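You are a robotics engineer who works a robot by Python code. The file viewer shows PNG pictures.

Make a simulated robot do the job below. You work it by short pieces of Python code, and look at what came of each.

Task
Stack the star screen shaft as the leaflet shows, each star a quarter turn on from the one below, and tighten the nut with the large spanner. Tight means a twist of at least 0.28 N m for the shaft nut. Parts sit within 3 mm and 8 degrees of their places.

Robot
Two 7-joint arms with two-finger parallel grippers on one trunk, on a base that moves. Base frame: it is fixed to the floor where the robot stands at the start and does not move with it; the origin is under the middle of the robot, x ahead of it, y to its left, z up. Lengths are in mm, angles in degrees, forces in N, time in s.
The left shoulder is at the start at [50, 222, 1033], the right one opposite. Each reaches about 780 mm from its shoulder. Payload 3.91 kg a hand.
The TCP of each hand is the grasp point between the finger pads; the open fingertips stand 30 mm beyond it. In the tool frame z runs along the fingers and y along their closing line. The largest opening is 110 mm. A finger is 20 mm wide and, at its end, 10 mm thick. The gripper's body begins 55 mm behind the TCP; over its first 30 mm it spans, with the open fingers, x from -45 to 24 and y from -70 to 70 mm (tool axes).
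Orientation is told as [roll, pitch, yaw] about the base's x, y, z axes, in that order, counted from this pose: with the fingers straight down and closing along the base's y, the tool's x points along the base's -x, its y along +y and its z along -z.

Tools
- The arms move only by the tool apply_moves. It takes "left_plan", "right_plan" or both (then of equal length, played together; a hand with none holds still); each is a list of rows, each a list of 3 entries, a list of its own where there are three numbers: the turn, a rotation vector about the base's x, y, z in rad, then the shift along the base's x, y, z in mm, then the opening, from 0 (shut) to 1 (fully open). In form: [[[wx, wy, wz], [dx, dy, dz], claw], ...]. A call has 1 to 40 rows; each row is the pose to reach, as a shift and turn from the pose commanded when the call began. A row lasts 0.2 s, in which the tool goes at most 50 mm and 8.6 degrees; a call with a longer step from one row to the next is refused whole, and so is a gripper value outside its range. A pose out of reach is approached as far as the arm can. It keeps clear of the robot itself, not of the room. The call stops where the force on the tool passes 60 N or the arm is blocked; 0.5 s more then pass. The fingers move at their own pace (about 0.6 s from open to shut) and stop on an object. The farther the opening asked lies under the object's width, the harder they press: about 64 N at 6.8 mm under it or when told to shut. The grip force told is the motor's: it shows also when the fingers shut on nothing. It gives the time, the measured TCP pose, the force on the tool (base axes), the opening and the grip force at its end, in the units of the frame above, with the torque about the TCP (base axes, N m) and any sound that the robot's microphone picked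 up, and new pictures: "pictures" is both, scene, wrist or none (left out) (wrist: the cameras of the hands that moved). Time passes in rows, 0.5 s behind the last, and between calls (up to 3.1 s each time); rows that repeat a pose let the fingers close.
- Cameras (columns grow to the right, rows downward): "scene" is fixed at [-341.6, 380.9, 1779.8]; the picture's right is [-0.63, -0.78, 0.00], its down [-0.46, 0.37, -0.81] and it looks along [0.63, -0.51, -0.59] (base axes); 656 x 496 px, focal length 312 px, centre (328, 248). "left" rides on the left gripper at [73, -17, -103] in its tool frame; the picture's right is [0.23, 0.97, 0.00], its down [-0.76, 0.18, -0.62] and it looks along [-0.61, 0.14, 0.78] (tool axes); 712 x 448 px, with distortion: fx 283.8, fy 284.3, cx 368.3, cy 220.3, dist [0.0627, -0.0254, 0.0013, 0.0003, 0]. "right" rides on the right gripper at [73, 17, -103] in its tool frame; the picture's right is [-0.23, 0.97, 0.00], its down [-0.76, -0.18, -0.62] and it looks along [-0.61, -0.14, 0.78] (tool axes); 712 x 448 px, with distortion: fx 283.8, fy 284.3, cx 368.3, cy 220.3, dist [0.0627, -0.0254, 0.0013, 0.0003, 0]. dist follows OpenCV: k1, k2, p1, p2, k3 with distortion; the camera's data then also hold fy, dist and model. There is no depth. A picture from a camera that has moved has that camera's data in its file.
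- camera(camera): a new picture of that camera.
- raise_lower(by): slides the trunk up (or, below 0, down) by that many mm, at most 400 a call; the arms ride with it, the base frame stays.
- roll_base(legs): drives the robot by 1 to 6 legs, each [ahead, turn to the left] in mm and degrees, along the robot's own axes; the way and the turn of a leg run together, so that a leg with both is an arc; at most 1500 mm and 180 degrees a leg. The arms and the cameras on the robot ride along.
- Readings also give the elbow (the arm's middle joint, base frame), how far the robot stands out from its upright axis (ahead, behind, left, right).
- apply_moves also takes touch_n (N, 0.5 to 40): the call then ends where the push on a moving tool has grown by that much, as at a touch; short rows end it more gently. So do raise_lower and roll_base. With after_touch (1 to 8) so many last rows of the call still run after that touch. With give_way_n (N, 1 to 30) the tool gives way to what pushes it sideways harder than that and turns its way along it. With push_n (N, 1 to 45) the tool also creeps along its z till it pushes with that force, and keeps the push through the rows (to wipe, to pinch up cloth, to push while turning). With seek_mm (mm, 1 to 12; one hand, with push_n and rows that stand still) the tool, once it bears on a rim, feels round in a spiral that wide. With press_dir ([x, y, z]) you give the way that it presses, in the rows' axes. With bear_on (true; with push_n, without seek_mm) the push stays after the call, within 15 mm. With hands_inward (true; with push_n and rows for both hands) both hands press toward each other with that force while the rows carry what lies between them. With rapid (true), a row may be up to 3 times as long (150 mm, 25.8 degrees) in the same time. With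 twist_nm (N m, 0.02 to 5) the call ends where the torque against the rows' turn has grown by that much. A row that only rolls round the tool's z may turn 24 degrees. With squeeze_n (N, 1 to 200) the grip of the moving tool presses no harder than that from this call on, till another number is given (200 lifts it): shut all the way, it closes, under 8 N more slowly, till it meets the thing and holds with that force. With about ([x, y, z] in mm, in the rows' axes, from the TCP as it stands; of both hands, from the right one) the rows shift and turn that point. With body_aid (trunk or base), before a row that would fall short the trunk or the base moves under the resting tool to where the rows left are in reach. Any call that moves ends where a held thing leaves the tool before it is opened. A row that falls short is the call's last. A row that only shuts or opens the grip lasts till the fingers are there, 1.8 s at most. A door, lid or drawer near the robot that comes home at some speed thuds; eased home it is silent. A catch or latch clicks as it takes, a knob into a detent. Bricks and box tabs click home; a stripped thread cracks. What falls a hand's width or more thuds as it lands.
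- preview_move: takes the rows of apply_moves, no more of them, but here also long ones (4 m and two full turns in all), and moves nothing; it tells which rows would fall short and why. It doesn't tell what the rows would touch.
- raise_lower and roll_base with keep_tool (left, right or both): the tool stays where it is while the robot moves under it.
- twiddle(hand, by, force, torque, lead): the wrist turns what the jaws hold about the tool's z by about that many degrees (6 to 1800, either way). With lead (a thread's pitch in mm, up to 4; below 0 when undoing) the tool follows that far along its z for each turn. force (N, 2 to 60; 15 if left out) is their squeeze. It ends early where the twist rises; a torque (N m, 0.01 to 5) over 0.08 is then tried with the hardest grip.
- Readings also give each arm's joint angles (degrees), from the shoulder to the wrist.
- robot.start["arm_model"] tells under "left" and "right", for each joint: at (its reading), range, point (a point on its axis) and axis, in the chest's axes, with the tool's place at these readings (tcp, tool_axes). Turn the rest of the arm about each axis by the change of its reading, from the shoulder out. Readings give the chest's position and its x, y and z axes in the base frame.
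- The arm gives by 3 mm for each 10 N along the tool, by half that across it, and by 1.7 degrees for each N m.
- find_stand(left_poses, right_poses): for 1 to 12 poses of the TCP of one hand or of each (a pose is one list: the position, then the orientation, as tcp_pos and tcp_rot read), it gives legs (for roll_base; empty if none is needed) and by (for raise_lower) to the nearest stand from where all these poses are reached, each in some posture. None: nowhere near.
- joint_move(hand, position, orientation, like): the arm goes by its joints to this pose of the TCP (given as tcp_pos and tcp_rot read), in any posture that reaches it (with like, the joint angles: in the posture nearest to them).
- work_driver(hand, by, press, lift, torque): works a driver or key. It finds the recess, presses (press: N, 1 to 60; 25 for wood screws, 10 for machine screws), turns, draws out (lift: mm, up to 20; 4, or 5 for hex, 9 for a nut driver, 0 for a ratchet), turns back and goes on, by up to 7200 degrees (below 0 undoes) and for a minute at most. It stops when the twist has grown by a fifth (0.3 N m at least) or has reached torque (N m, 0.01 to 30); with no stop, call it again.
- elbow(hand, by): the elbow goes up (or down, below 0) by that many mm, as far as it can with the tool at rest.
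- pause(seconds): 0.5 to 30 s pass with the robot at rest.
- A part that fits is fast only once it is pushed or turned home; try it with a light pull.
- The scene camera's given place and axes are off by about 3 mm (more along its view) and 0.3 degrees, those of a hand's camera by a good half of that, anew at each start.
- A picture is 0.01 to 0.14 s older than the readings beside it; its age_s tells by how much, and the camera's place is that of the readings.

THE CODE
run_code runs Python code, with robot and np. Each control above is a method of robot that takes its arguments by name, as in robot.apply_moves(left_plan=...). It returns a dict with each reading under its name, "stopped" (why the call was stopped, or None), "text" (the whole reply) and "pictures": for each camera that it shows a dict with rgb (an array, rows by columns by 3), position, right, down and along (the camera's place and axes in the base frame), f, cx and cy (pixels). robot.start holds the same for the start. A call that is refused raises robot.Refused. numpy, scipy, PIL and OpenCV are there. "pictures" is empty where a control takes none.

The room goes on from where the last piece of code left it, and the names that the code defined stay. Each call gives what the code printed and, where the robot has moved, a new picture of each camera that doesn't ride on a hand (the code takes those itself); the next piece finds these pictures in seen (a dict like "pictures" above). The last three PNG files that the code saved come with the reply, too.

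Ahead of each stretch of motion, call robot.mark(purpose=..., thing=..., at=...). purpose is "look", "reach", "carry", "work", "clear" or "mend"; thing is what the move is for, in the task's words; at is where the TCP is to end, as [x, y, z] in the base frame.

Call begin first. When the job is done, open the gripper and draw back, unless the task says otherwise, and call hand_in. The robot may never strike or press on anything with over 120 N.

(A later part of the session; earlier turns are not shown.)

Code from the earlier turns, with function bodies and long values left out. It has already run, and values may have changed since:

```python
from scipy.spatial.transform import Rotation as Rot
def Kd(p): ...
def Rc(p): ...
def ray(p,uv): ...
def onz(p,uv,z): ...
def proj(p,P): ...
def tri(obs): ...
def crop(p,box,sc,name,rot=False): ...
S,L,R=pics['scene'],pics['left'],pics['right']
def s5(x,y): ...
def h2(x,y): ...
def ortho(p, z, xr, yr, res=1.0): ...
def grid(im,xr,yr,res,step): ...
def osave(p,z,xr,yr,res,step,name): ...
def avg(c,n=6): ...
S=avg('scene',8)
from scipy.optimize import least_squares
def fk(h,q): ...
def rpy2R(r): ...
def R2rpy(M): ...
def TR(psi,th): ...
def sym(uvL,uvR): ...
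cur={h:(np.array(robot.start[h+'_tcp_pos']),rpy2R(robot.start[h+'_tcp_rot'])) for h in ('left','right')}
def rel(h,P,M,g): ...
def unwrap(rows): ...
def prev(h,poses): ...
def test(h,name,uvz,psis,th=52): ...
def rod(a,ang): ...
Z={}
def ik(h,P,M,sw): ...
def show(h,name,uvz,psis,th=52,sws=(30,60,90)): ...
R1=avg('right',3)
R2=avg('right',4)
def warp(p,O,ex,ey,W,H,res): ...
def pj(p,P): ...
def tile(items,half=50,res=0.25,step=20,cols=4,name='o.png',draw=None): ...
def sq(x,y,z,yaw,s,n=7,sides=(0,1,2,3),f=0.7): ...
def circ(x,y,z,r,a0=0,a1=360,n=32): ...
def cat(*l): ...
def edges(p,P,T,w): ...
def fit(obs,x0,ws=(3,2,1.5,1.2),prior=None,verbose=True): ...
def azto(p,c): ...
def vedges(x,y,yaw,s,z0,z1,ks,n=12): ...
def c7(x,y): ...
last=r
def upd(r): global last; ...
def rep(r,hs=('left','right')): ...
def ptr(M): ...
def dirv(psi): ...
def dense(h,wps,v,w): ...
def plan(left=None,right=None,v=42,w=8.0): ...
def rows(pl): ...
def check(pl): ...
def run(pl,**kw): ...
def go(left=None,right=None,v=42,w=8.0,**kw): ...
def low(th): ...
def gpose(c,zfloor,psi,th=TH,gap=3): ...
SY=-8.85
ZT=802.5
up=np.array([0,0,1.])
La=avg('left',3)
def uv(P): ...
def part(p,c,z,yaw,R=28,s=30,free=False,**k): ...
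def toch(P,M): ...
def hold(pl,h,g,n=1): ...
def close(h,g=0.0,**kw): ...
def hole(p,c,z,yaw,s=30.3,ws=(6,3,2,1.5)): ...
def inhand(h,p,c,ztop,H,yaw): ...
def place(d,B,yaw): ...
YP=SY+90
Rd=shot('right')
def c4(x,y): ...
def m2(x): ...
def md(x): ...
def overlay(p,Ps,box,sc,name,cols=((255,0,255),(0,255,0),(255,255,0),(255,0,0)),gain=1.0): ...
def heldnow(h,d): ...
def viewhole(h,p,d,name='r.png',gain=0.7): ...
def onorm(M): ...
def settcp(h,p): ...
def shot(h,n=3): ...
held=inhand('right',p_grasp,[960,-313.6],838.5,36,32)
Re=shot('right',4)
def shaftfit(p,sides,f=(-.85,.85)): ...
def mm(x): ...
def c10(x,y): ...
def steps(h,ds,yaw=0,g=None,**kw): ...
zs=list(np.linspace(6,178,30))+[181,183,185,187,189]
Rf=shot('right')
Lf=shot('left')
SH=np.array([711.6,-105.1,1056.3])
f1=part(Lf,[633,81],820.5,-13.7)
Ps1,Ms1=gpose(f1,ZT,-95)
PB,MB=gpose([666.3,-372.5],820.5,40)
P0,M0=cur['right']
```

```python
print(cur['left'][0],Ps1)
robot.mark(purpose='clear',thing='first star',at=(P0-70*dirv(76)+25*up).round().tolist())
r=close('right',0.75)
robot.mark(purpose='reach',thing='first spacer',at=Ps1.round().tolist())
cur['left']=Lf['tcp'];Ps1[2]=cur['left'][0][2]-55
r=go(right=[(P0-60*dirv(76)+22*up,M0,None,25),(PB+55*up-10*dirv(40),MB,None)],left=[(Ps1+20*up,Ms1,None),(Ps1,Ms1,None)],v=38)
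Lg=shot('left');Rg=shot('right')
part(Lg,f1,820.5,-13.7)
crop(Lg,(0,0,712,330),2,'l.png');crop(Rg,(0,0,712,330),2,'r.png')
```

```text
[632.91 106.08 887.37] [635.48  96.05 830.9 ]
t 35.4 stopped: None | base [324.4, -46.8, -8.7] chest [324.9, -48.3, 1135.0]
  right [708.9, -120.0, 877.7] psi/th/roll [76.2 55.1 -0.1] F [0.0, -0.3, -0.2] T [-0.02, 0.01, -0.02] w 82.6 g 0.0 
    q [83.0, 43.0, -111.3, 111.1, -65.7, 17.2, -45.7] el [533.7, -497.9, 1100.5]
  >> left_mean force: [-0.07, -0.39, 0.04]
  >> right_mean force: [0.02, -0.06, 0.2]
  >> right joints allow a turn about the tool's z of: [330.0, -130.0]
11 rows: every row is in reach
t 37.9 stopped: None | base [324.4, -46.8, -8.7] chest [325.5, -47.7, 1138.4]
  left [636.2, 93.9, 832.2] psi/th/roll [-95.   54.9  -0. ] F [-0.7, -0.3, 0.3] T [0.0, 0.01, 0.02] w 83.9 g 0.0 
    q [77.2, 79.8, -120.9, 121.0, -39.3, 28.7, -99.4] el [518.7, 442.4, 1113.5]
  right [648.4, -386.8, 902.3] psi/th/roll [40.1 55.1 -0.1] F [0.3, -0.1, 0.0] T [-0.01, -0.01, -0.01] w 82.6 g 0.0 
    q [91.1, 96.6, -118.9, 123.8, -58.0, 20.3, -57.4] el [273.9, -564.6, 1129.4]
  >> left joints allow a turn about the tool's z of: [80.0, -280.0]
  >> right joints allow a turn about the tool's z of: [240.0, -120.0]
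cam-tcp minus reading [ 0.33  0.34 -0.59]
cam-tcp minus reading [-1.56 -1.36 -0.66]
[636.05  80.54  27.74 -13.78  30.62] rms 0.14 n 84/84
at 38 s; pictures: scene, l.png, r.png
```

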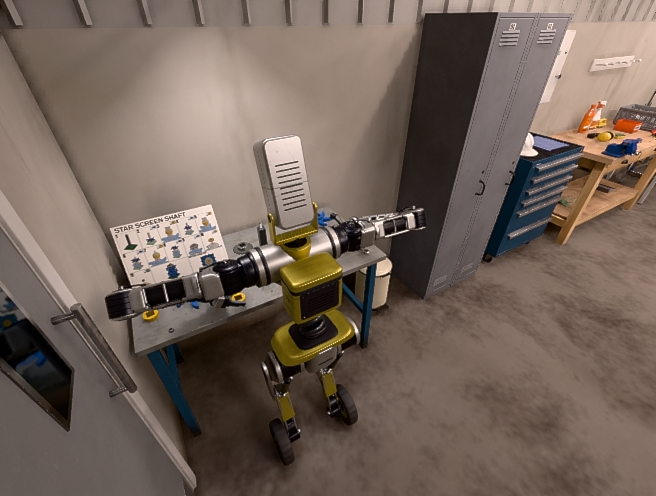

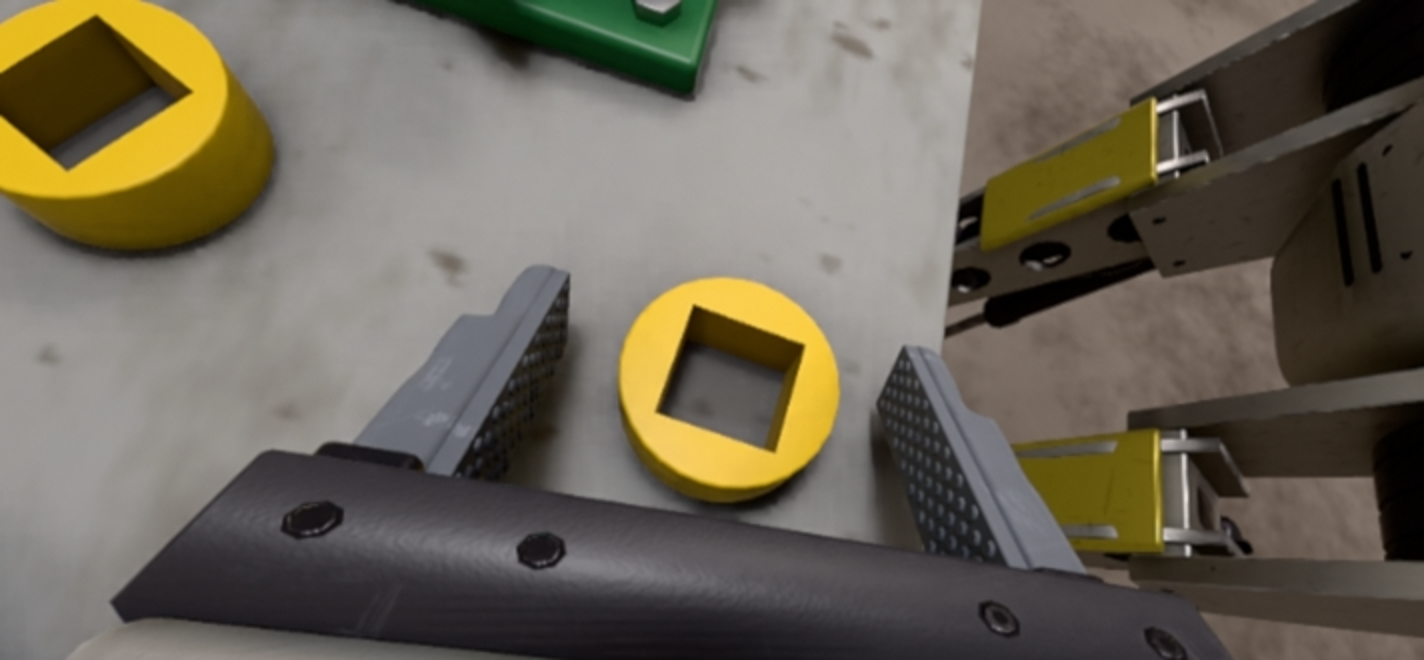

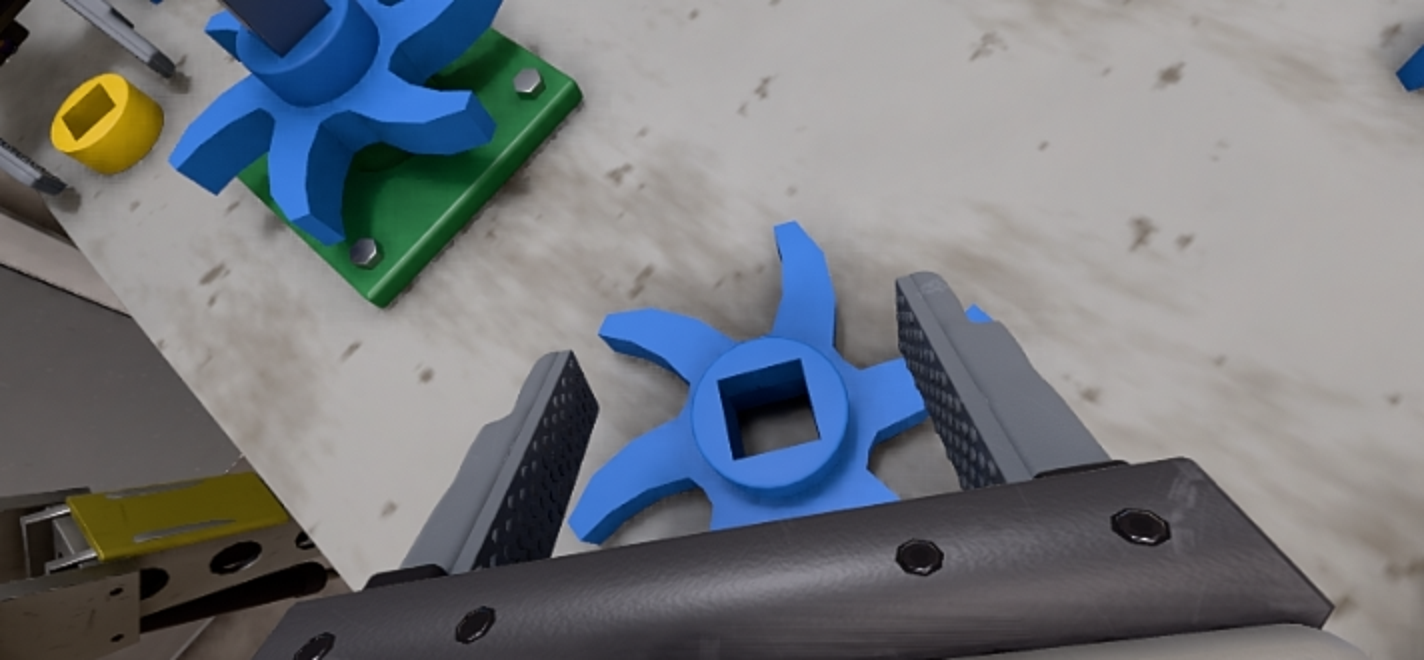

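```python
r=close('left')
p=shot('left');hl=inhand('left',p,[636,80.5],820.5,18,-103.8)
YL=SY-90;ZS=830.5+36
Pa,Mt=place(hl,SH+5*up,YL);psi=ptr(Mt)[0]
robot.mark(purpose='carry',thing='first spacer',at=place(hl,[SH[0],SH[1],ZS],YL)[0].round().tolist())
P0=cur['left'][0]
r=go(left=[(P0+40*up,None,None,25),(Pa+25*up-105*dirv(-70),Mt,None),(Pa+42*up-30*dirv(-70),Mt,None),(Pa+28*up,Mt,None,18),(Pa,Mt,None,14)],v=38)
Lh=shot('left',4);viewhole('left',Lh,hl,'l.png')
```

```text
t 38.9 stopped: None | base [324.4, -46.8, -8.7] chest [325.5, -47.7, 1138.4]
  left [636.2, 94.1, 832.2] psi/th/roll [-95.   54.9  -0. ] F [0.3, 0.2, 0.2] T [0.0, 0.01, -0.02] w 53.8 g 63.6 
    q [77.3, 79.8, -121.0, 121.0, -39.3, 28.7, -99.4] el [518.7, 442.4, 1113.5]
  >> left_mean force: [0.0, 0.03, -0.06]
  >> right_mean force: [0.07, -0.12, -0.04]
  >> left joints allow a turn about the tool's z of: [80.0, -280.0]
cam-tcp minus reading [ 0.36  0.35 -0.6 ]
[ 636.17   80.59 -103.88   30.66] rms 0.08 n 52/52
bottom in tool [-15.87  -0.84  28.05] dyaw -8.932260748588277
17 rows: every row is in reach
t 42.8 stopped: None | base [324.4, -46.8, -8.7] chest [324.2, -47.3, 1136.9]
  left [712.2, -90.3, 1090.2] psi/th/roll [-89.9  54.8  -0.2] F [-0.3, -0.4, -0.4] T [0.0, 0.01, -0.03] w 53.8 g 63.9 
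    q [110.7, 49.1, -100.9, 120.7, -60.1, 34.2, -19.7] el [635.4, 341.5, 1207.8]
  >> left joints allow a turn about the tool's z of: [160.0, -270.0]
cam-tcp minus reading [-0.57 -1.22 -0.62]
bottom [ 712.55 -105.32 1060.45] yaw -98.83 axis [-0. -0.  1.]
at 43 s; pictures: scene, l.png
```

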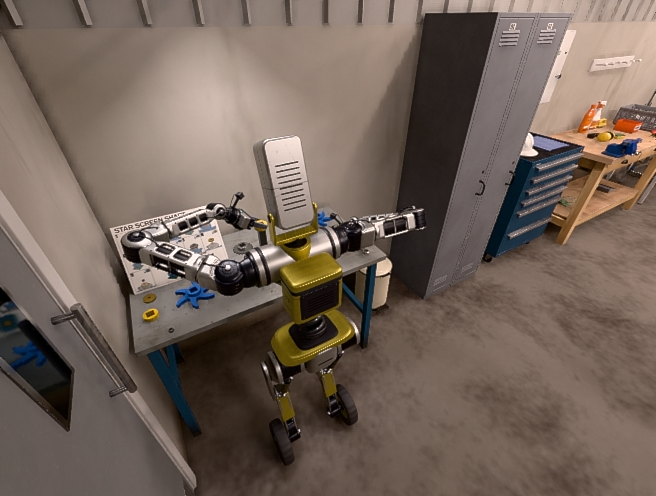

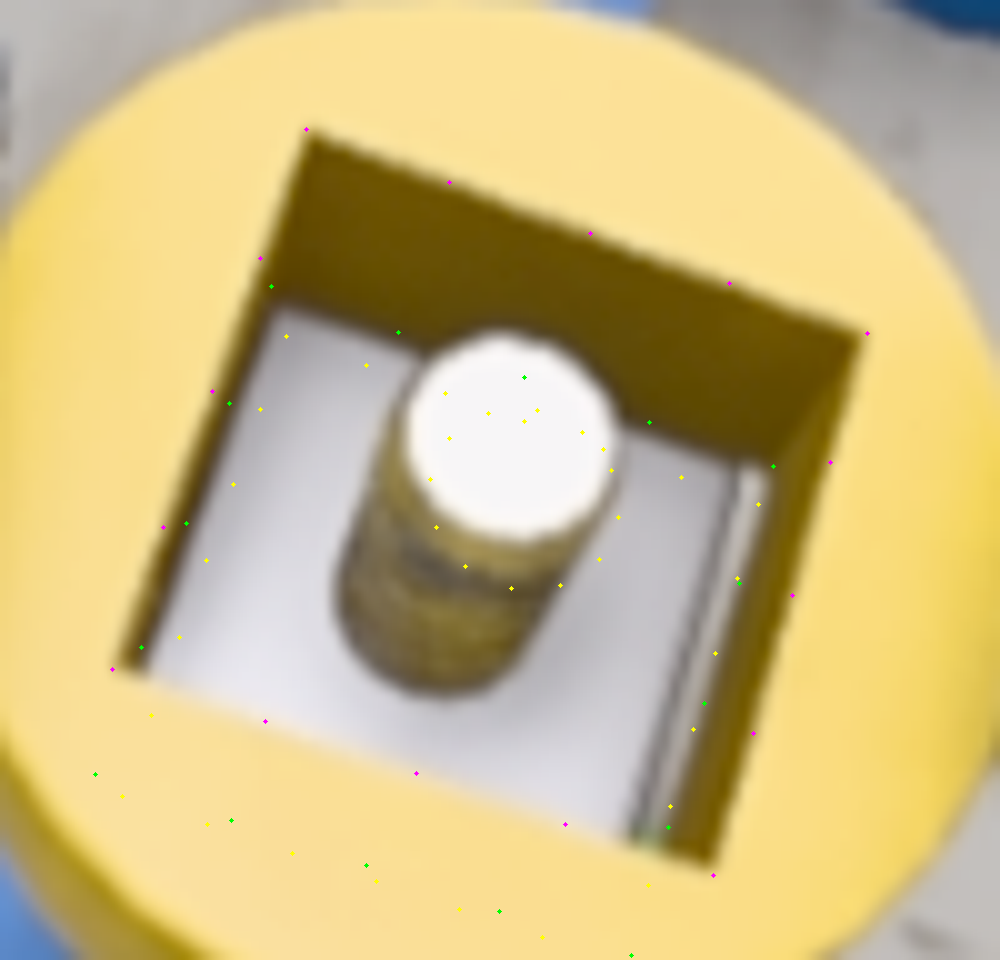

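```python
def stud(p,c,zt=None,r=5.0):
    zt=SH[2]+23.5 if zt is None else zt
    return fit([(p,lambda x:circ(x[0],x[1],zt,x[2],n=28))],[c[0],c[1],r],ws=(5,3,2,1.5))
def boxof(h,p,d):
    B,y,Mp=heldnow(h,d);return pj(p,B+Mp[:,2]*d['H'])[0].astype(int)-[50,48]
bx=boxof('left',Lh,hl);B,y,Mp=heldnow('left',hl)
T=hole(Lh,B,B[2]+18,y)
print('bottom z',fit([(Lh,lambda x:cat((lambda a:(a[0][[0,1,2,9,10,11]],a[1][:6]))(sq(T[0],T[1],x[0],T[2],T[3],12,sides=(0,),f=.8))))],[B[2]]))
for dz in (-2,0,2):
    zt=SH[2]+23.5+dz;s=stud(Lh,onz(Lh,c10(512,435),zt),zt);a=azto(Lh,s)
    print(dz,'offset',s[:2]-T[:2],'base',fit([(Lh,lambda x:circ(s[0],s[1],x[0],x[1],a-80,a+80,14))],[zt-23.5,6],verbose=False)-[zt,0], 'right edge',[(onz(Lh,c10(*q),SH[2]+dz-.7)-B)@dirv(SY) for q in [(742,475),(640,830)]])
for nm,p,c,zt in (('Re',Re,[711.3,-105],1079),('Rd',Rd,[711.3,-103],1079.8)):
    s=stud(p,c,zt);print(nm)
```

```text
[ 712.5  -105.31  -98.8    30.65] rms 0.14 n 52/52
[1058.18] rms 0.07 n 6/6
bottom z [1058.18]
[ 712.57 -108.69    5.33] rms 0.15 n 28/28
-2 offset [ 0.08 -3.38] base [-24.41   6.11] right edge [np.float64(-14.62548734855257), np.float64(-14.768604018991049)]
[ 712.81 -107.78    5.25] rms 0.15 n 28/28
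0 offset [ 0.31 -2.47] base [-24.05   6.  ] right edge [np.float64(-14.34714640431783), np.float64(-14.488416408040946)]
[ 713.05 -106.88    5.16] rms 0.15 n 28/28
2 offset [ 0.56 -1.56] base [-23.63   5.92] right edge [np.float64(-14.068805460082977), np.float64(-14.208228797090735)]
[ 711.28 -105.09    5.15] rms 0.23 n 24/28
Re
[ 710.84 -102.61    5.07] rms 0.10 n 28/28
Rd
at 43 s; pictures: none, as the robot has not moved
```

```python
hl['b']=hl['b']-2*hl['M'][:,2];hl['H']=20
r=steps('left',[(0.3,-1.8,0),(0.4,-2.3,-0.3)]+[(0.4,-2.3,-z) for z in (1.2,2.5,4,6,9,13,18,23,28,33,38)],touch_n=12)
Lh=shot('left',4);viewhole('left',Lh,hl,'l.png')
```

```text
t 45.7 stopped: None | base [324.4, -46.7, -8.7] chest [324.3, -47.1, 1136.9]
  left [711.6, -93.0, 1053.1] psi/th/roll [-89.8  54.7  -0.2] F [0.2, 2.7, 0.2] T [0.05, 0.0, -0.04] w 53.8 g 64.0 
    q [106.9, 48.7, -104.0, 121.7, -65.0, 29.9, -19.9] el [643.0, 338.0, 1193.6]
  >> left joints allow a turn about the tool's z of: [160.0, -280.0]
cam-tcp minus reading [-0.75 -1.39 -0.07]
bottom [ 711.79 -108.15 1021.89] yaw -98.79 axis [-0. -0.  1.]
at 46 s; pictures: scene, l.png
```

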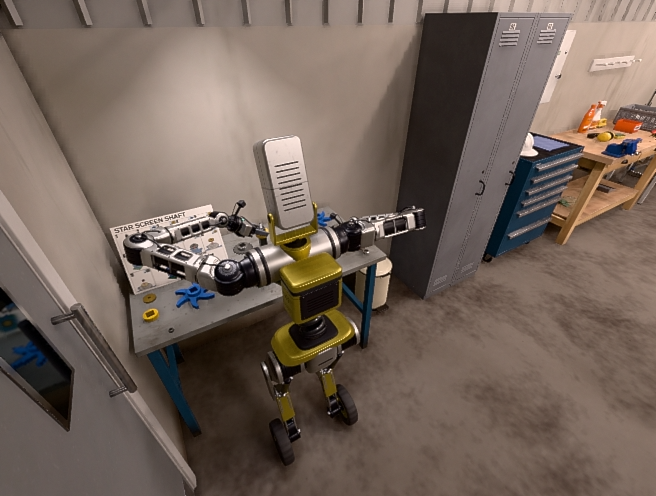

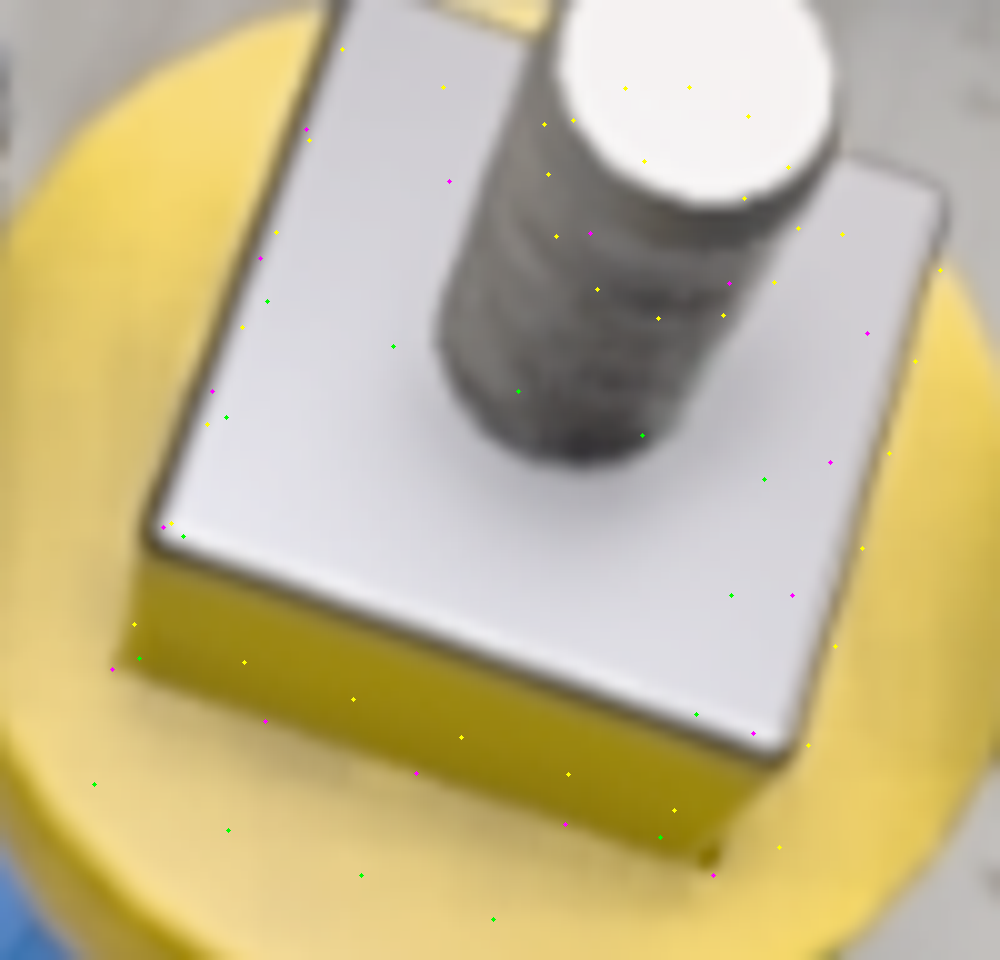

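```python
def slide(h,d,ztarget,dxy=(0,0),v=15):
    B=heldnow(h,d)[0];D=B[2]-ztarget-8
    if D>3:
        n=1
        while True:
            sp=np.minimum(1,np.minimum((np.arange(n)+1)/2.5,(n-np.arange(n))/2.5))
            if sp.sum()*v>=D: break
            n+=1
        r=steps(h,[(dxy[0],dxy[1],-z) for z in np.cumsum(sp)/sp.sum()*D])
        if r['stopped']: return r
    r=steps(h,[(0,0,-z) for z in (2.5,4.5,6,7.5,9,10.5,12,13.5,15)],touch_n=8)
    print('bottom',heldnow(h,d)[:2]);return r
r=slide('left',hl,864.5,(0,0.6))
Rg=shot('right');crop(Rg,(0,0,400,200),3,'r.png')
```

```text
t 48.6 stopped: None | base [324.4, -46.8, -8.7] chest [325.4, -46.9, 1138.5]
  left [711.3, -93.8, 905.4] psi/th/roll [-89.8  54.7  -0.2] F [0.9, -0.8, -0.3] T [-0.02, -0.05, -0.05] w 53.8 g 64.1 
    q [90.1, 44.4, -115.9, 116.4, -79.1, 13.5, -26.3] el [661.0, 322.6, 1131.4]
  >> left joints allow a turn about the tool's z of: [150.0, -340.0]
t 50.6 stopped: stopped in row 8 (left hand): the force on the tool changed by as much as was asked; the commanded pose now lies on the row's line, as far along as the tool got | base [324.4, -46.8, -8.7] chest [325.4, -47.0, 1138.4]
  left [711.9, -92.8, 898.2] psi/th/roll [-89.8  54.8  -0.1] F [0.5, 0.6, 0.5] T [-0.04, 0.0, 0.03] w 53.8 g 64.1 
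    q [89.0, 44.2, -115.9, 115.8, -79.5, 13.0, -26.8] el [658.5, 319.4, 1125.4]
  >> left joints allow a turn about the tool's z of: [140.0, -340.0]
  >> stopped in row 8 (left hand): the force on the tool changed by as much as was asked; the commanded pose now lies on the row's line, as far along as the tool got
bottom (array([ 712.84, -106.57,  867.06]), np.float64(-98.7685344861501))
cam-tcp minus reading [-1.59 -1.37 -0.6 ]
at 51 s; pictures: scene, r.png
```

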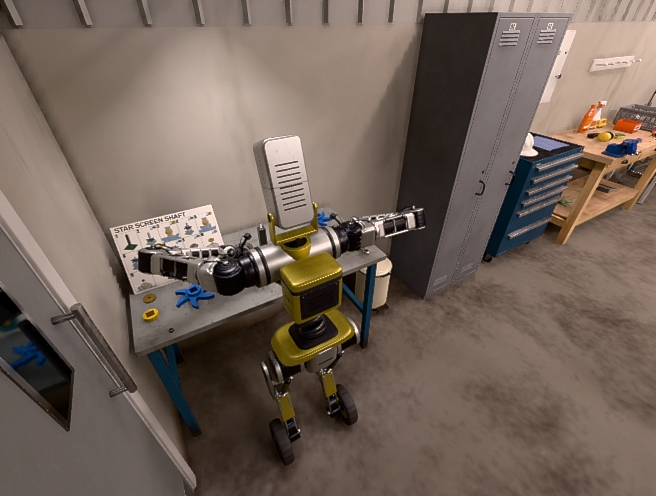

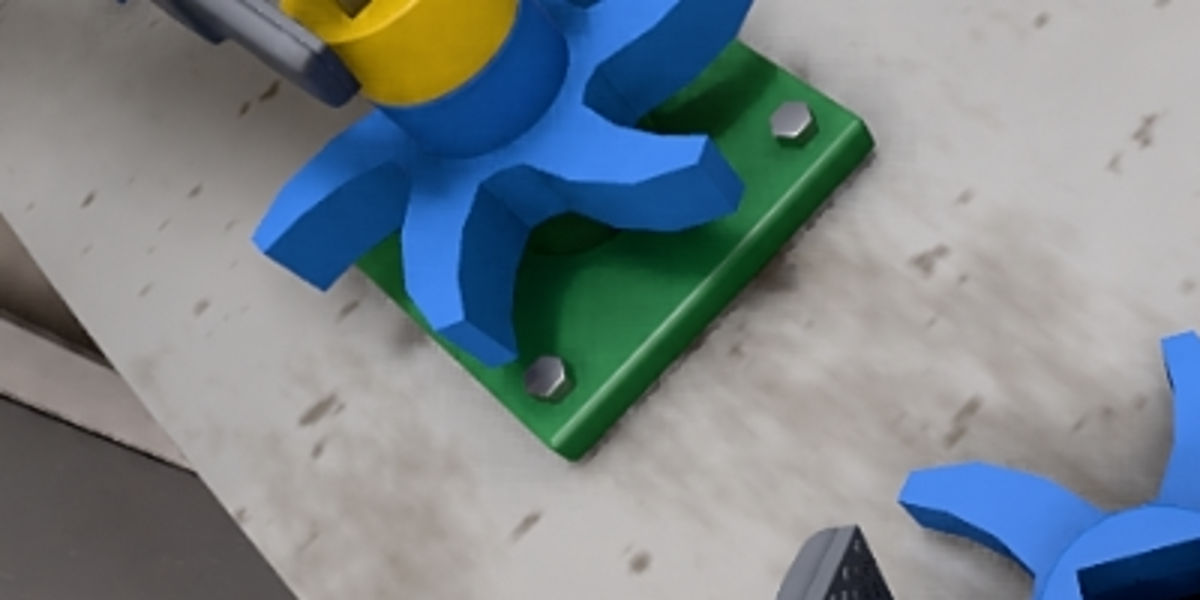

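```python
def jac(h,q):
    m=Z[h];Rm=np.eye(3);t=np.zeros(3);pts=[];axs=[]
    for i in range(7):
        p=m['p'][i];a=m['a'][i];pts.append(Rm@p+t);axs.append(Rm@a)
        Ri=rod(a,np.radians(q[i]));t=Rm@(p-Ri@p)+t;Rm=Rm@Ri
    P=Rm@m['tcp']+t
    return P,Rm@m['M'],np.array([np.r_[np.cross(a,P-p)/1000,a] for p,a in zip(pts,axs)]).T,pts
def simarm(h,q,poses):
    q=np.array(q,float);A=np.array(last['chest axes']);c=np.array(last['chest position']);out=[]
    for P,M,*_ in poses:
        Pc,Mc=toch(P,M)
        for it in range(25):
            p,m,J,pts=jac(h,q);e=np.r_[(Pc-p)/1000,Rot.from_matrix(Mc@m.T).as_rotvec()]
            q+=np.degrees(J.T@np.linalg.solve(J@J.T+1e-6*np.eye(6),e))*(0.3 if it<15 else 1)
        out.append((q.copy(),A.T@pts[3]+c,A.T@pts[5]+c))
    return out
# validate on the last left moves
sv=cur['left'];cur['left']=Lg['tcp']
tp=plan(left=[(Pa+40*up,Mt,None),(sv[0],sv[1],None)])
print(simarm('left',[77.3,79.8,-121,121,-39.3,28.7,-99.4],tp['left'])[-1]);cur['left']=sv
def hdist(P): w=uv(P);return np.hypot(w[0]-292,w[1]-569)
P0,M0=cur['left']
Ps3,Ms3=gpose([772,394.5],ZT,-15,52)
tp=plan(left=[(P0-60*dirv(-90)+25*up,M0,None,25),([735,200,930],TR(-50,53),None),(Ps3+55*up-10*dirv(-15),Ms3,None)],v=38)
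for sw in (115,70,55,40):
    q0,el=ik('left',*toch(P0,M0),sw);o=simarm('left',q0,tp['left'])
    print(sw,'elbow z now',round(el[2]+1138),q0.round(0),'end',o[-1][0].round(0),uv(o[-1][1]),'min handle dist',min(hdist(a[1]) for a in o).round(0),'max v',max(uv(a[1])[1] for a in o),'min j5',min(a[0][4] for a in o).round(0))
```

```text
(array([  95.08,   41.69, -123.29,  116.04,  -70.28,    7.93,  -32.85]), array([ 669.22,  311.22, 1148.09]), array([ 711.21,   62.42, 1007.77]))
115 elbow z now 1162 [  99.   40. -128.  116.  -52.    5.  -49.] end [ 129.  130. -132.  112.  -97.   40.  -24.] [ 248.  464. 1016.] min handle dist 69.0 max v 519.0 min j5 -97.0
70 elbow z now 994 [ 48.  45. -67. 116. -99.  43. -25.] end [  65.  112. -102.  112.  -36.    5.  -62.] [ 296.  510. 1172.] min handle dist 59.0 max v 524.0 min j5 -97.0
55 elbow z now 943 [  34.   38.  -49.  116. -104.   55.  -29.] end [  63.  111. -100.  112.  -23.    4.  -74.] [ 299.  510. 1177.] min handle dist 59.0 max v 522.0 min j5 -103.0
40 elbow z now 901 [  24.   29.  -35.  116. -110.   68.  -33.] end [ -36.   40.   47.  112. -104.   54.  -28.] [262. 430. 955.] min handle dist 104.0 max v 475.0 min j5 -109.0
at 51 s; pictures: none, as the robot has not moved
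```

```python
def base_of(h,q):
    A=np.array(last['chest axes']);c=np.array(last['chest position']);P,M,J,pts=jac(h,q)
    return A.T@P+c,A.T@M,A.T@pts[3]+c,A.T@pts[5]+c
def jpath(h,q0,q1,n=9):
    for s in np.linspace(0,1,n):
        P,M,E,W=base_of(h,(1-s)*np.array(q0)+s*np.array(q1))
        c=np.array([P+M@np.array(a) for a in [(x,y,z) for x,z in ((-45,-55),(24,-55),(-45,-95),(-10,30),(10,30)) for y in (-70,70)]])
        print(round(s,2),'tcp',P.round(0),ptr(M).round(0),'min z',c[:,2].min().round(0),'max v',max(uv(a)[1] for a in c),'elbow uv',uv(E),'wrist uv',uv(W))
Pr=P0-75*dirv(-90)+45*up
q0=simarm('left',last['left_joint angles'],plan(left=[(Pr,M0,None)])['left'])[-1][0]
Pq=Ps3+60*up-10*dirv(-15)
q1,_=ik('left',*toch(Pq,Ms3),42);print(q0.round(0),q1.round(0))
jpath('left',q0,q1)
cur['right']=Rg['tcp']
fB=hole(Rg,[666,-372.5],837.5,43);print(cur['right'][0])
```

```text
[  89.   63. -107.  123.  -64.   27.  -45.] [ -24.   32.   50.  112. -110.   68.  -32.]
0.0 tcp [712. -18. 943.] [-90.  55.  -0.] min z 918.0 max v 205.0 elbow uv [ 533.  481. 1129.] wrist uv [ 682.  245. 1053.]
0.12 tcp [714. -49. 969.] [-94.  59.  -4.] min z 940.0 max v 172.0 elbow uv [ 545.  470. 1094.] wrist uv [ 692.  223. 1066.]
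0.25 tcp [727. -65. 996.] [-93.  64.  -7.] min z 965.0 max v 159.0 elbow uv [ 545.  459. 1053.] wrist uv [ 700.  216. 1079.]
0.38 tcp [ 753.  -57. 1019.] [-88.  69.  -9.] min z 986.0 max v 176.0 elbow uv [ 532.  448. 1011.] wrist uv [ 708.  231. 1086.]
0.5 tcp [ 789.  -21. 1028.] [-78.  73.  -9.] min z 991.0 max v 223.0 elbow uv [506. 438. 971.] wrist uv [ 710.  268. 1083.]
0.62 tcp [ 823.   47. 1016.] [-66.  74.  -6.] min z 981.0 max v 299.0 elbow uv [466. 428. 937.] wrist uv [ 702.  323. 1068.]
0.75 tcp [840. 146. 981.] [-51.  71.  -2.] min z 954.0 max v 396.0 elbow uv [415. 419. 914.] wrist uv [ 672.  392. 1043.]
0.88 tcp [819. 269. 932.] [-33.  63.   1.] min z 909.0 max v 499.0 elbow uv [356. 408. 904.] wrist uv [ 615.  463. 1019.]
1.0 tcp [749. 401. 892.] [-15.  52.  -0.] min z 865.0 max v 592.0 elbow uv [292. 397. 910.] wrist uv [ 529.  527. 1009.]
[ 665.65 -373.97   43.71   30.12] rms 0.11 n 52/52
[ 646.81 -387.97  901.8 ]
at 51 s; pictures: none, as the robot has not moved
```

```python
def rb(X,sg=1): return np.array([324.4,-46.8,0])+X[0]*dirv(-9)+sg*X[1]*dirv(81)+X[2]*up
def sym2(p,uvL,uvR,x0):
    f=lambda X: np.r_[proj(p,rb(X))[0]-uvL,proj(p,rb(X,-1))[0]-uvR]
    r=least_squares(f,x0);return r.x.round(0),r.fun.round(1)
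print('thigh cover top',sym2(La,h2(1075,495),h2(1084,190),[100,110,600]))
print('pelvis bottom',sym2(La,h2(1185,398),h2(1180,312),[80,50,650]))
for nm,q in [('yellow shell mid',(1360,250)),('pelvis top',(1368,260))]:
    o,v=ray(La,h2(*q));n=dirv(81);X=o+v*((rb([0,0,0])-o)@n)/(v@n);print(nm,uv(X))
for q in [(1100,425),(1250,402),(1390,385)]:
    o,v=ray(La,h2(*q));n=dirv(81);X=o+v*((rb([0,78,0])-o)@n)/(v@n);print('thigh inner plate edge',uv(X))
print('bench edge',uv(onz(La,h2(880,290),801)))
crop(S,(30,280,150,410),8,'s.png')
```

```text
thigh cover top (array([ 35., 120., 689.]), array([-0.1, -0. ,  0.1,  0. ]))
pelvis bottom (array([-40.,  34., 695.]), array([-0.6,  0. ,  0.6, -0. ]))
yellow shell mid [308.   4. 810.]
pelvis top [297.   4. 806.]
thigh inner plate edge [362.  82. 708.]
thigh inner plate edge [334.  82. 773.]
thigh inner plate edge [310.  82. 815.]
bench edge [549.  98. 801.]
at 51 s; pictures: s.png
```

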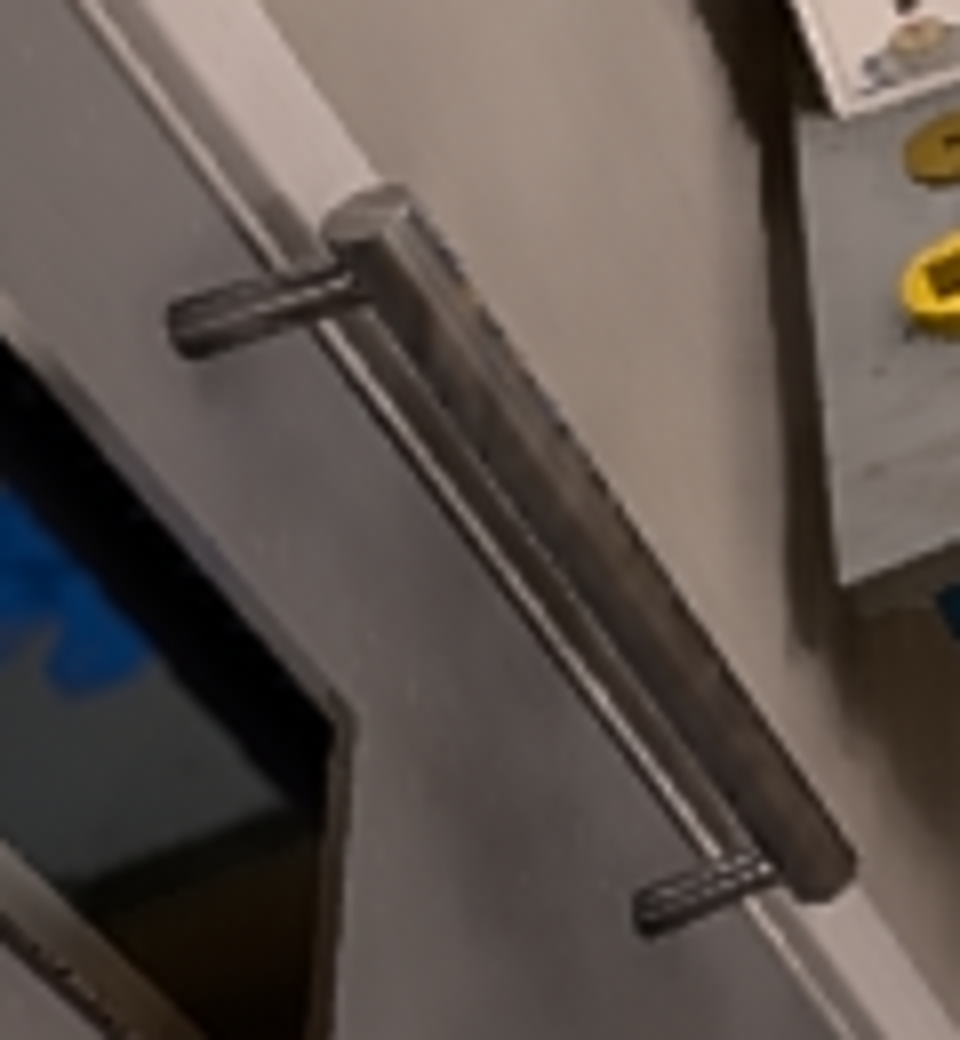

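```python
robot.mark(purpose='clear',thing='first spacer',at=Pr.round().tolist())
r=close('left',0.75)
P0,M0=cur['left']
cur['right']=Rg['tcp'];PB,MB=gpose(fB,820.5,40);PB[2]=cur['right'][0][2]-54
robot.mark(purpose='reach',thing='second star',at=PB.round().tolist())
Pr=np.array([722,60,950.]);Mr=TR(-75,54)
r=go(left=[(P0-55*dirv(-90)+20*up,M0,None,25),(Pr,Mr,None)],right=[(PB+20*up,MB,None),(PB,MB,None)],v=35)
q1,el=ik('left',*toch(*cur['left']),36);dz=el[2]+last['chest position'][2]-last['left_elbow'][2];print(q1,dz)
robot.mark(purpose='reach',thing='second spacer (elbow tucked clear of the door handle)',at=Ps3.round().tolist())
r=robot.elbow(hand='left',by=float(round(dz)));upd(r);rep(r)
Rg=shot('right');crop(Rg,(0,0,712,330),2,'r.png');print((np.r_[hole(Rg,fB,837.5,43.7)[:2],837.5]-cur['right'][0])@cur['right'][1])
```

```text
t 51.1 stopped: None | base [324.4, -46.8, -8.7] chest [325.4, -47.0, 1138.4]
  left [711.8, -92.9, 898.1] psi/th/roll [-89.8  54.8  -0.1] F [0.3, -0.2, -0.1] T [-0.04, 0.01, 0.02] w 82.7 g 0.1 
    q [89.0, 44.2, -115.9, 115.8, -79.4, 13.0, -26.8] el [658.5, 319.4, 1125.4]
  >> left_mean force: [0.41, -0.2, -0.07]
  >> right_mean force: [-0.1, 0.18, 0.29]
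  >> left joints allow a turn about the tool's z of: [140.0, -340.0]
8 rows: every row is in reach
t 53.1 stopped: None | base [324.4, -46.8, -8.7] chest [325.3, -46.9, 1138.4]
  left [721.1, 57.7, 950.2] psi/th/roll [-75.2  54.2  -0.1] F [0.2, 0.1, 0.9] T [0.02, 0.01, 0.01] w 82.7 g 0.0 
    q [90.8, 79.8, -108.5, 129.1, -72.0, 25.9, -36.0] el [525.7, 439.5, 1135.3]
  right [655.4, -381.9, 849.6] psi/th/roll [39.9 54.9  0.1] F [0.7, -0.4, -0.2] T [0.0, 0.0, -0.02] w 82.6 g 0.0 
    q [85.0, 87.8, -124.3, 117.5, -29.7, 10.5, -88.4] el [318.2, -572.3, 1127.1]
  >> left joints allow a turn about the tool's z of: [130.0, -220.0]
  >> right joints allow a turn about the tool's z of: [270.0, -80.0]
[   4.97   34.95    2.69  129.53 -101.96   82.56  -31.95] -237.64390555220757
t 56.4 stopped: None | base [324.4, -46.8, -8.7] chest [323.6, -48.0, 1138.8]
  left [721.4, 57.8, 950.0] psi/th/roll [-75.2  54.2   0. ] F [-0.7, -0.8, -0.4] T [0.0, -0.03, -0.05] w 82.7 g 0.1 
    q [4.9, 39.3, 0.8, 129.0, -99.9, 78.3, -31.5] el [477.4, 345.6, 911.0]
  right [655.3, -381.7, 849.6] psi/th/roll [39.9 54.9 -0. ] F [0.5, 0.1, 0.9] T [-0.02, -0.02, -0.01] w 82.6 g 0.1 
    q [85.7, 87.9, -124.9, 117.6, -30.4, 10.6, -87.7] el [320.3, -574.4, 1124.0]
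cam-tcp minus reading [ 1.37 -0.78 -1.03]
[ 667.77 -374.02   43.64   30.15] rms 0.12 n 52/52
[-1.09  0.63 17.78]
at 56 s; pictures: scene, r.png
```

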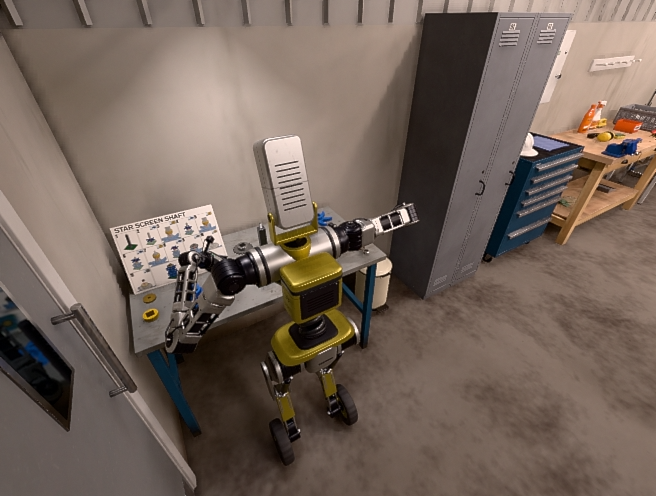

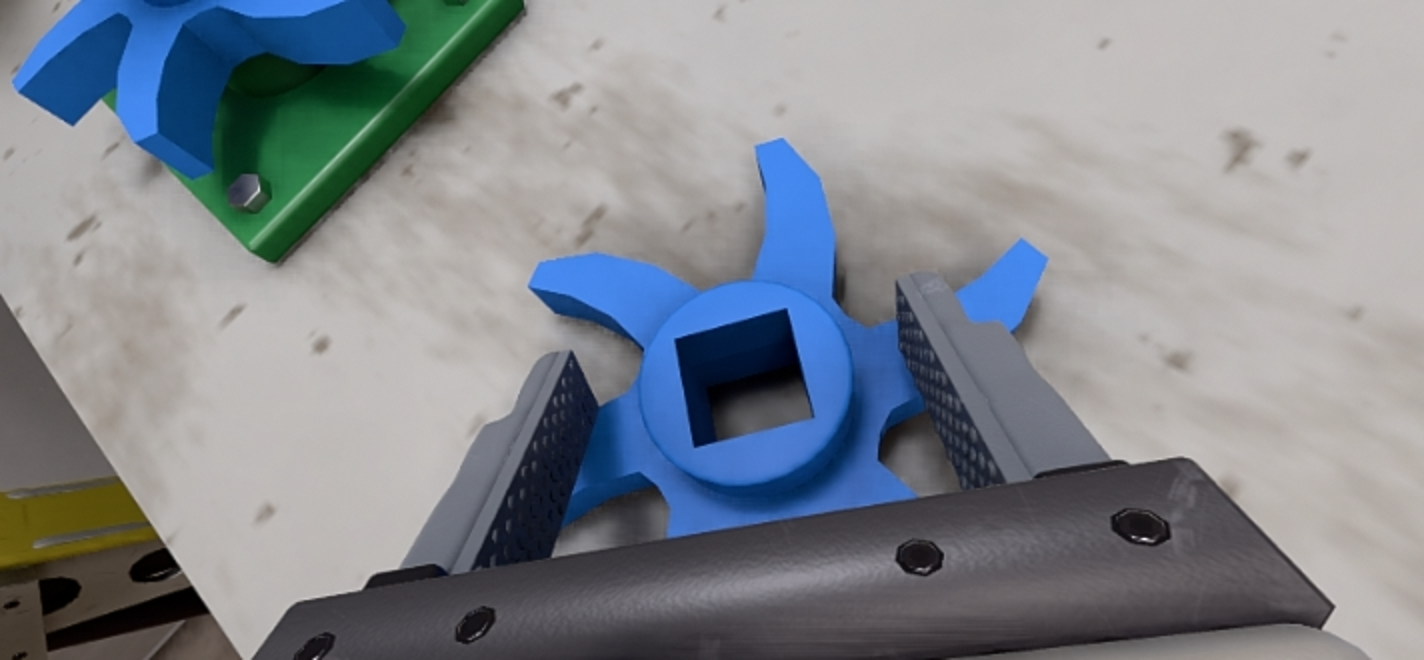

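```python
r=close('right')
p=shot('right')
def inhand2(h,p,c,ztop,H,yaw,s):
    f=hole(p,c,ztop,yaw);o=p['position'];zt=o[2]-(o[2]-ztop)*s/f[3];print('ztop',zt)
    c=o+(np.r_[f[:2],ztop]-o)*s/f[3]
    return inhand(h,p,c,zt,H,f[2])
held=inhand2('right',p,[667.5,-373.7],837.5,36,43.6,30.45)
Pa,Mt=place(held,SH+4*up,YP);psi=ptr(Mt)[0]
robot.mark(purpose='carry',thing='second star',at=place(held,[SH[0],SH[1],886],YP)[0].round().tolist())
P0=cur['right'][0]
pl=plan(right=[(P0+45*up,None,None,25),(Pa+20*up-150*dirv(80),Mt,None),(Pa+42*up-50*dirv(80),Mt,None),(Pa+30*up,Mt,None,20),(Pa,Mt,None,14)],left=[([742,235,925],TR(-45,53),None)],v=38)
o=simarm('left',last['left_joint angles'],pl['left']);print(o[-1][0],uv(o[-1][1]))
assert check(pl);r=run(pl);print(uv(np.array(r['left_elbow'])))
Rh=shot('right',4);viewhole('right',Rh,held)
```

```text
t 57.3 stopped: None | base [324.4, -46.8, -8.7] chest [323.7, -48.2, 1138.8]
  right [655.2, -381.9, 849.5] psi/th/roll [39.9 55.   0.1] F [0.7, -1.0, 0.2] T [-0.08, 0.12, 0.06] w 54.6 g 63.8 
    q [85.6, 87.9, -124.9, 117.6, -30.1, 10.6, -88.1] el [320.3, -574.4, 1124.0]
  >> left_mean force: [-0.11, -0.02, 0.01]
  >> right_mean force: [-0.12, -0.01, -0.07]
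  >> right joints allow a turn about the tool's z of: [270.0, -80.0]
cam-tcp minus reading [ 1.41 -0.82 -1.01]
[ 667.11 -373.51   43.75   30.13] rms 0.12 n 52/52
ztop 836.1320623971276
[ 667.45 -372.98   43.74   30.45] rms 0.12 n 52/52
bottom in tool [-31.33  -0.54  39.61] dyaw 3.8204928776713984
[ -19.9    36.71   35.23  125.13 -101.12   74.37  -34.5 ] [315. 412. 915.]
18 rows: every row is in reach
t 61.3 stopped: None | base [324.4, -46.8, -8.7] chest [324.8, -47.2, 1139.1]
  left [741.7, 236.1, 922.2] psi/th/roll [-45.   52.8   0.2] F [0.4, 0.1, 0.9] T [0.0, -0.02, 0.01] w 82.7 g 0.1 
    q [-20.6, 37.1, 35.1, 125.1, -100.8, 73.7, -34.5] el [375.3, 361.3, 919.8]
  right [706.2, -119.1, 1108.4] psi/th/roll [77.3 55.   0.1] F [-0.2, 0.2, -2.4] T [-0.02, -0.01, -0.02] w 54.6 g 63.8 
    q [110.5, 47.1, -98.3, 116.3, -50.7, 38.8, -29.8] el [508.6, -510.6, 1211.7]
  >> left joints allow a turn about the tool's z of: [140.0, -220.0]
  >> right joints allow a turn about the tool's z of: [270.0, -150.0]
[315. 415. 920.]
cam-tcp minus reading [ 0.63  0.02 -0.7 ]
bottom [ 709.51 -104.75 1059.35] yaw 81.14 axis [ 0. -0.  1.]
at 61 s; pictures: scene, r.png
```

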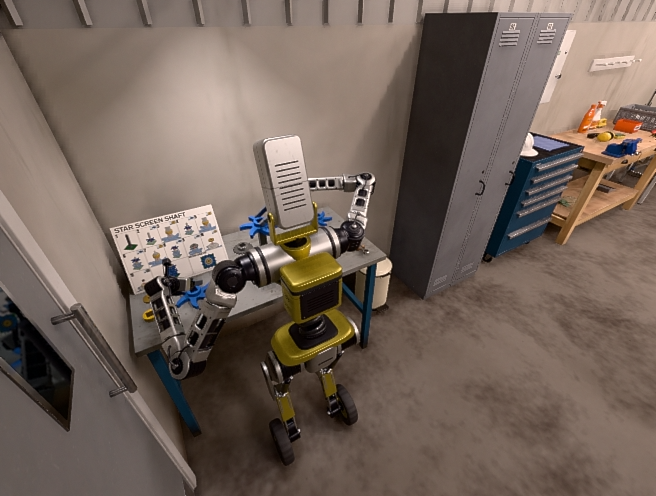

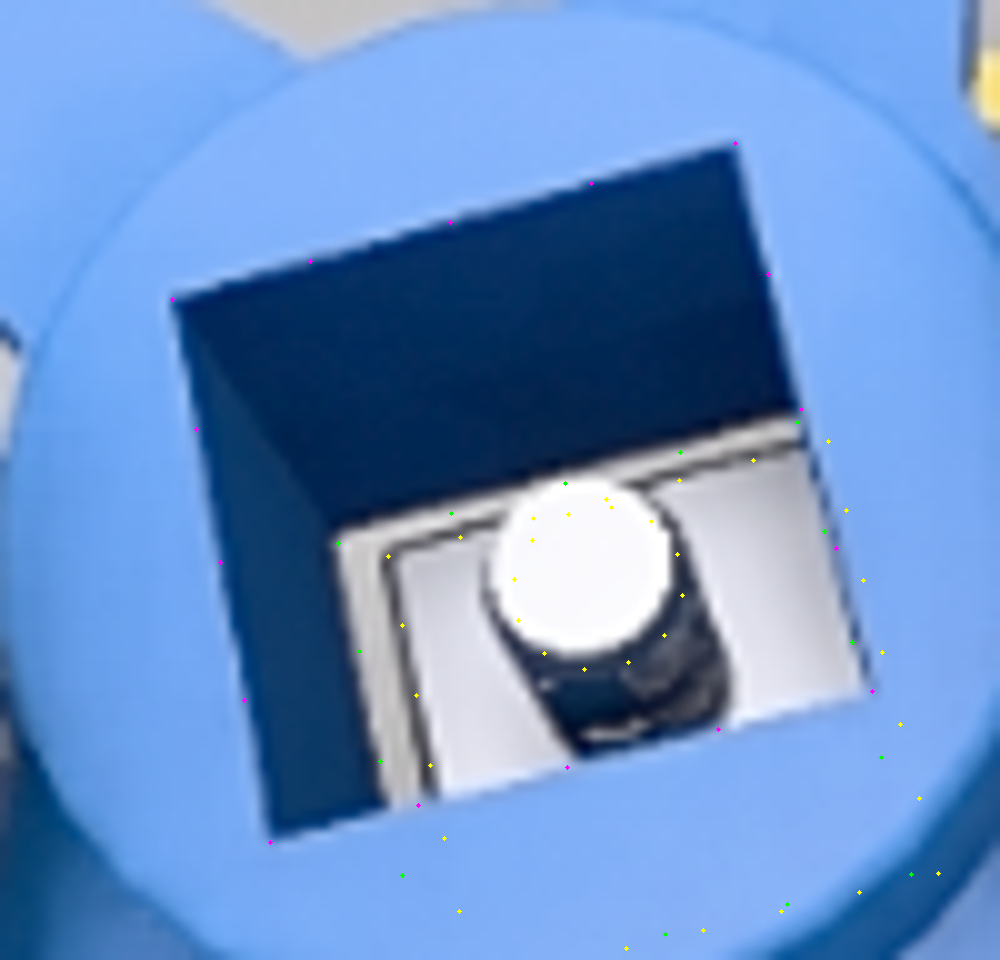

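```python
B,y,Mp=heldnow('right',held);s=stud(Rh,SH,1080.3);print(s[:2]-B[:2])
def enter(h,dx,dy,yaw=0,tn=14):
    return steps(h,[(0.8*dx,0.8*dy,0),(dx,dy,-0.3)]+[(dx,dy,-z) for z in (1.2,2.5,4,6,9,13,18,23,28,33,38)],yaw=yaw,touch_n=tn)
r=enter('right',1.6,0.0)
Rh=shot('right',4);viewhole('right',Rh,held)
```

```text
[ 711.2  -104.03    5.1 ] rms 0.32 n 26/28
[1.69 0.71]
t 64.2 stopped: None | base [324.4, -46.8, -8.7] chest [324.7, -47.8, 1138.5]
  right [709.9, -120.5, 1072.0] psi/th/roll [77.3 55.   0. ] F [-2.9, -2.0, 0.8] T [-0.04, 0.07, 0.0] w 54.6 g 63.3 
    q [107.6, 46.9, -102.1, 117.1, -52.7, 34.6, -32.6] el [511.7, -508.5, 1202.7]
  >> right joints allow a turn about the tool's z of: [270.0, -150.0]
cam-tcp minus reading [-0.21  1.3  -0.79]
bottom [ 712.43 -104.97 1022.83] yaw 81.11 axis [-0.  0.  1.]
at 64 s; pictures: scene, r.png
```

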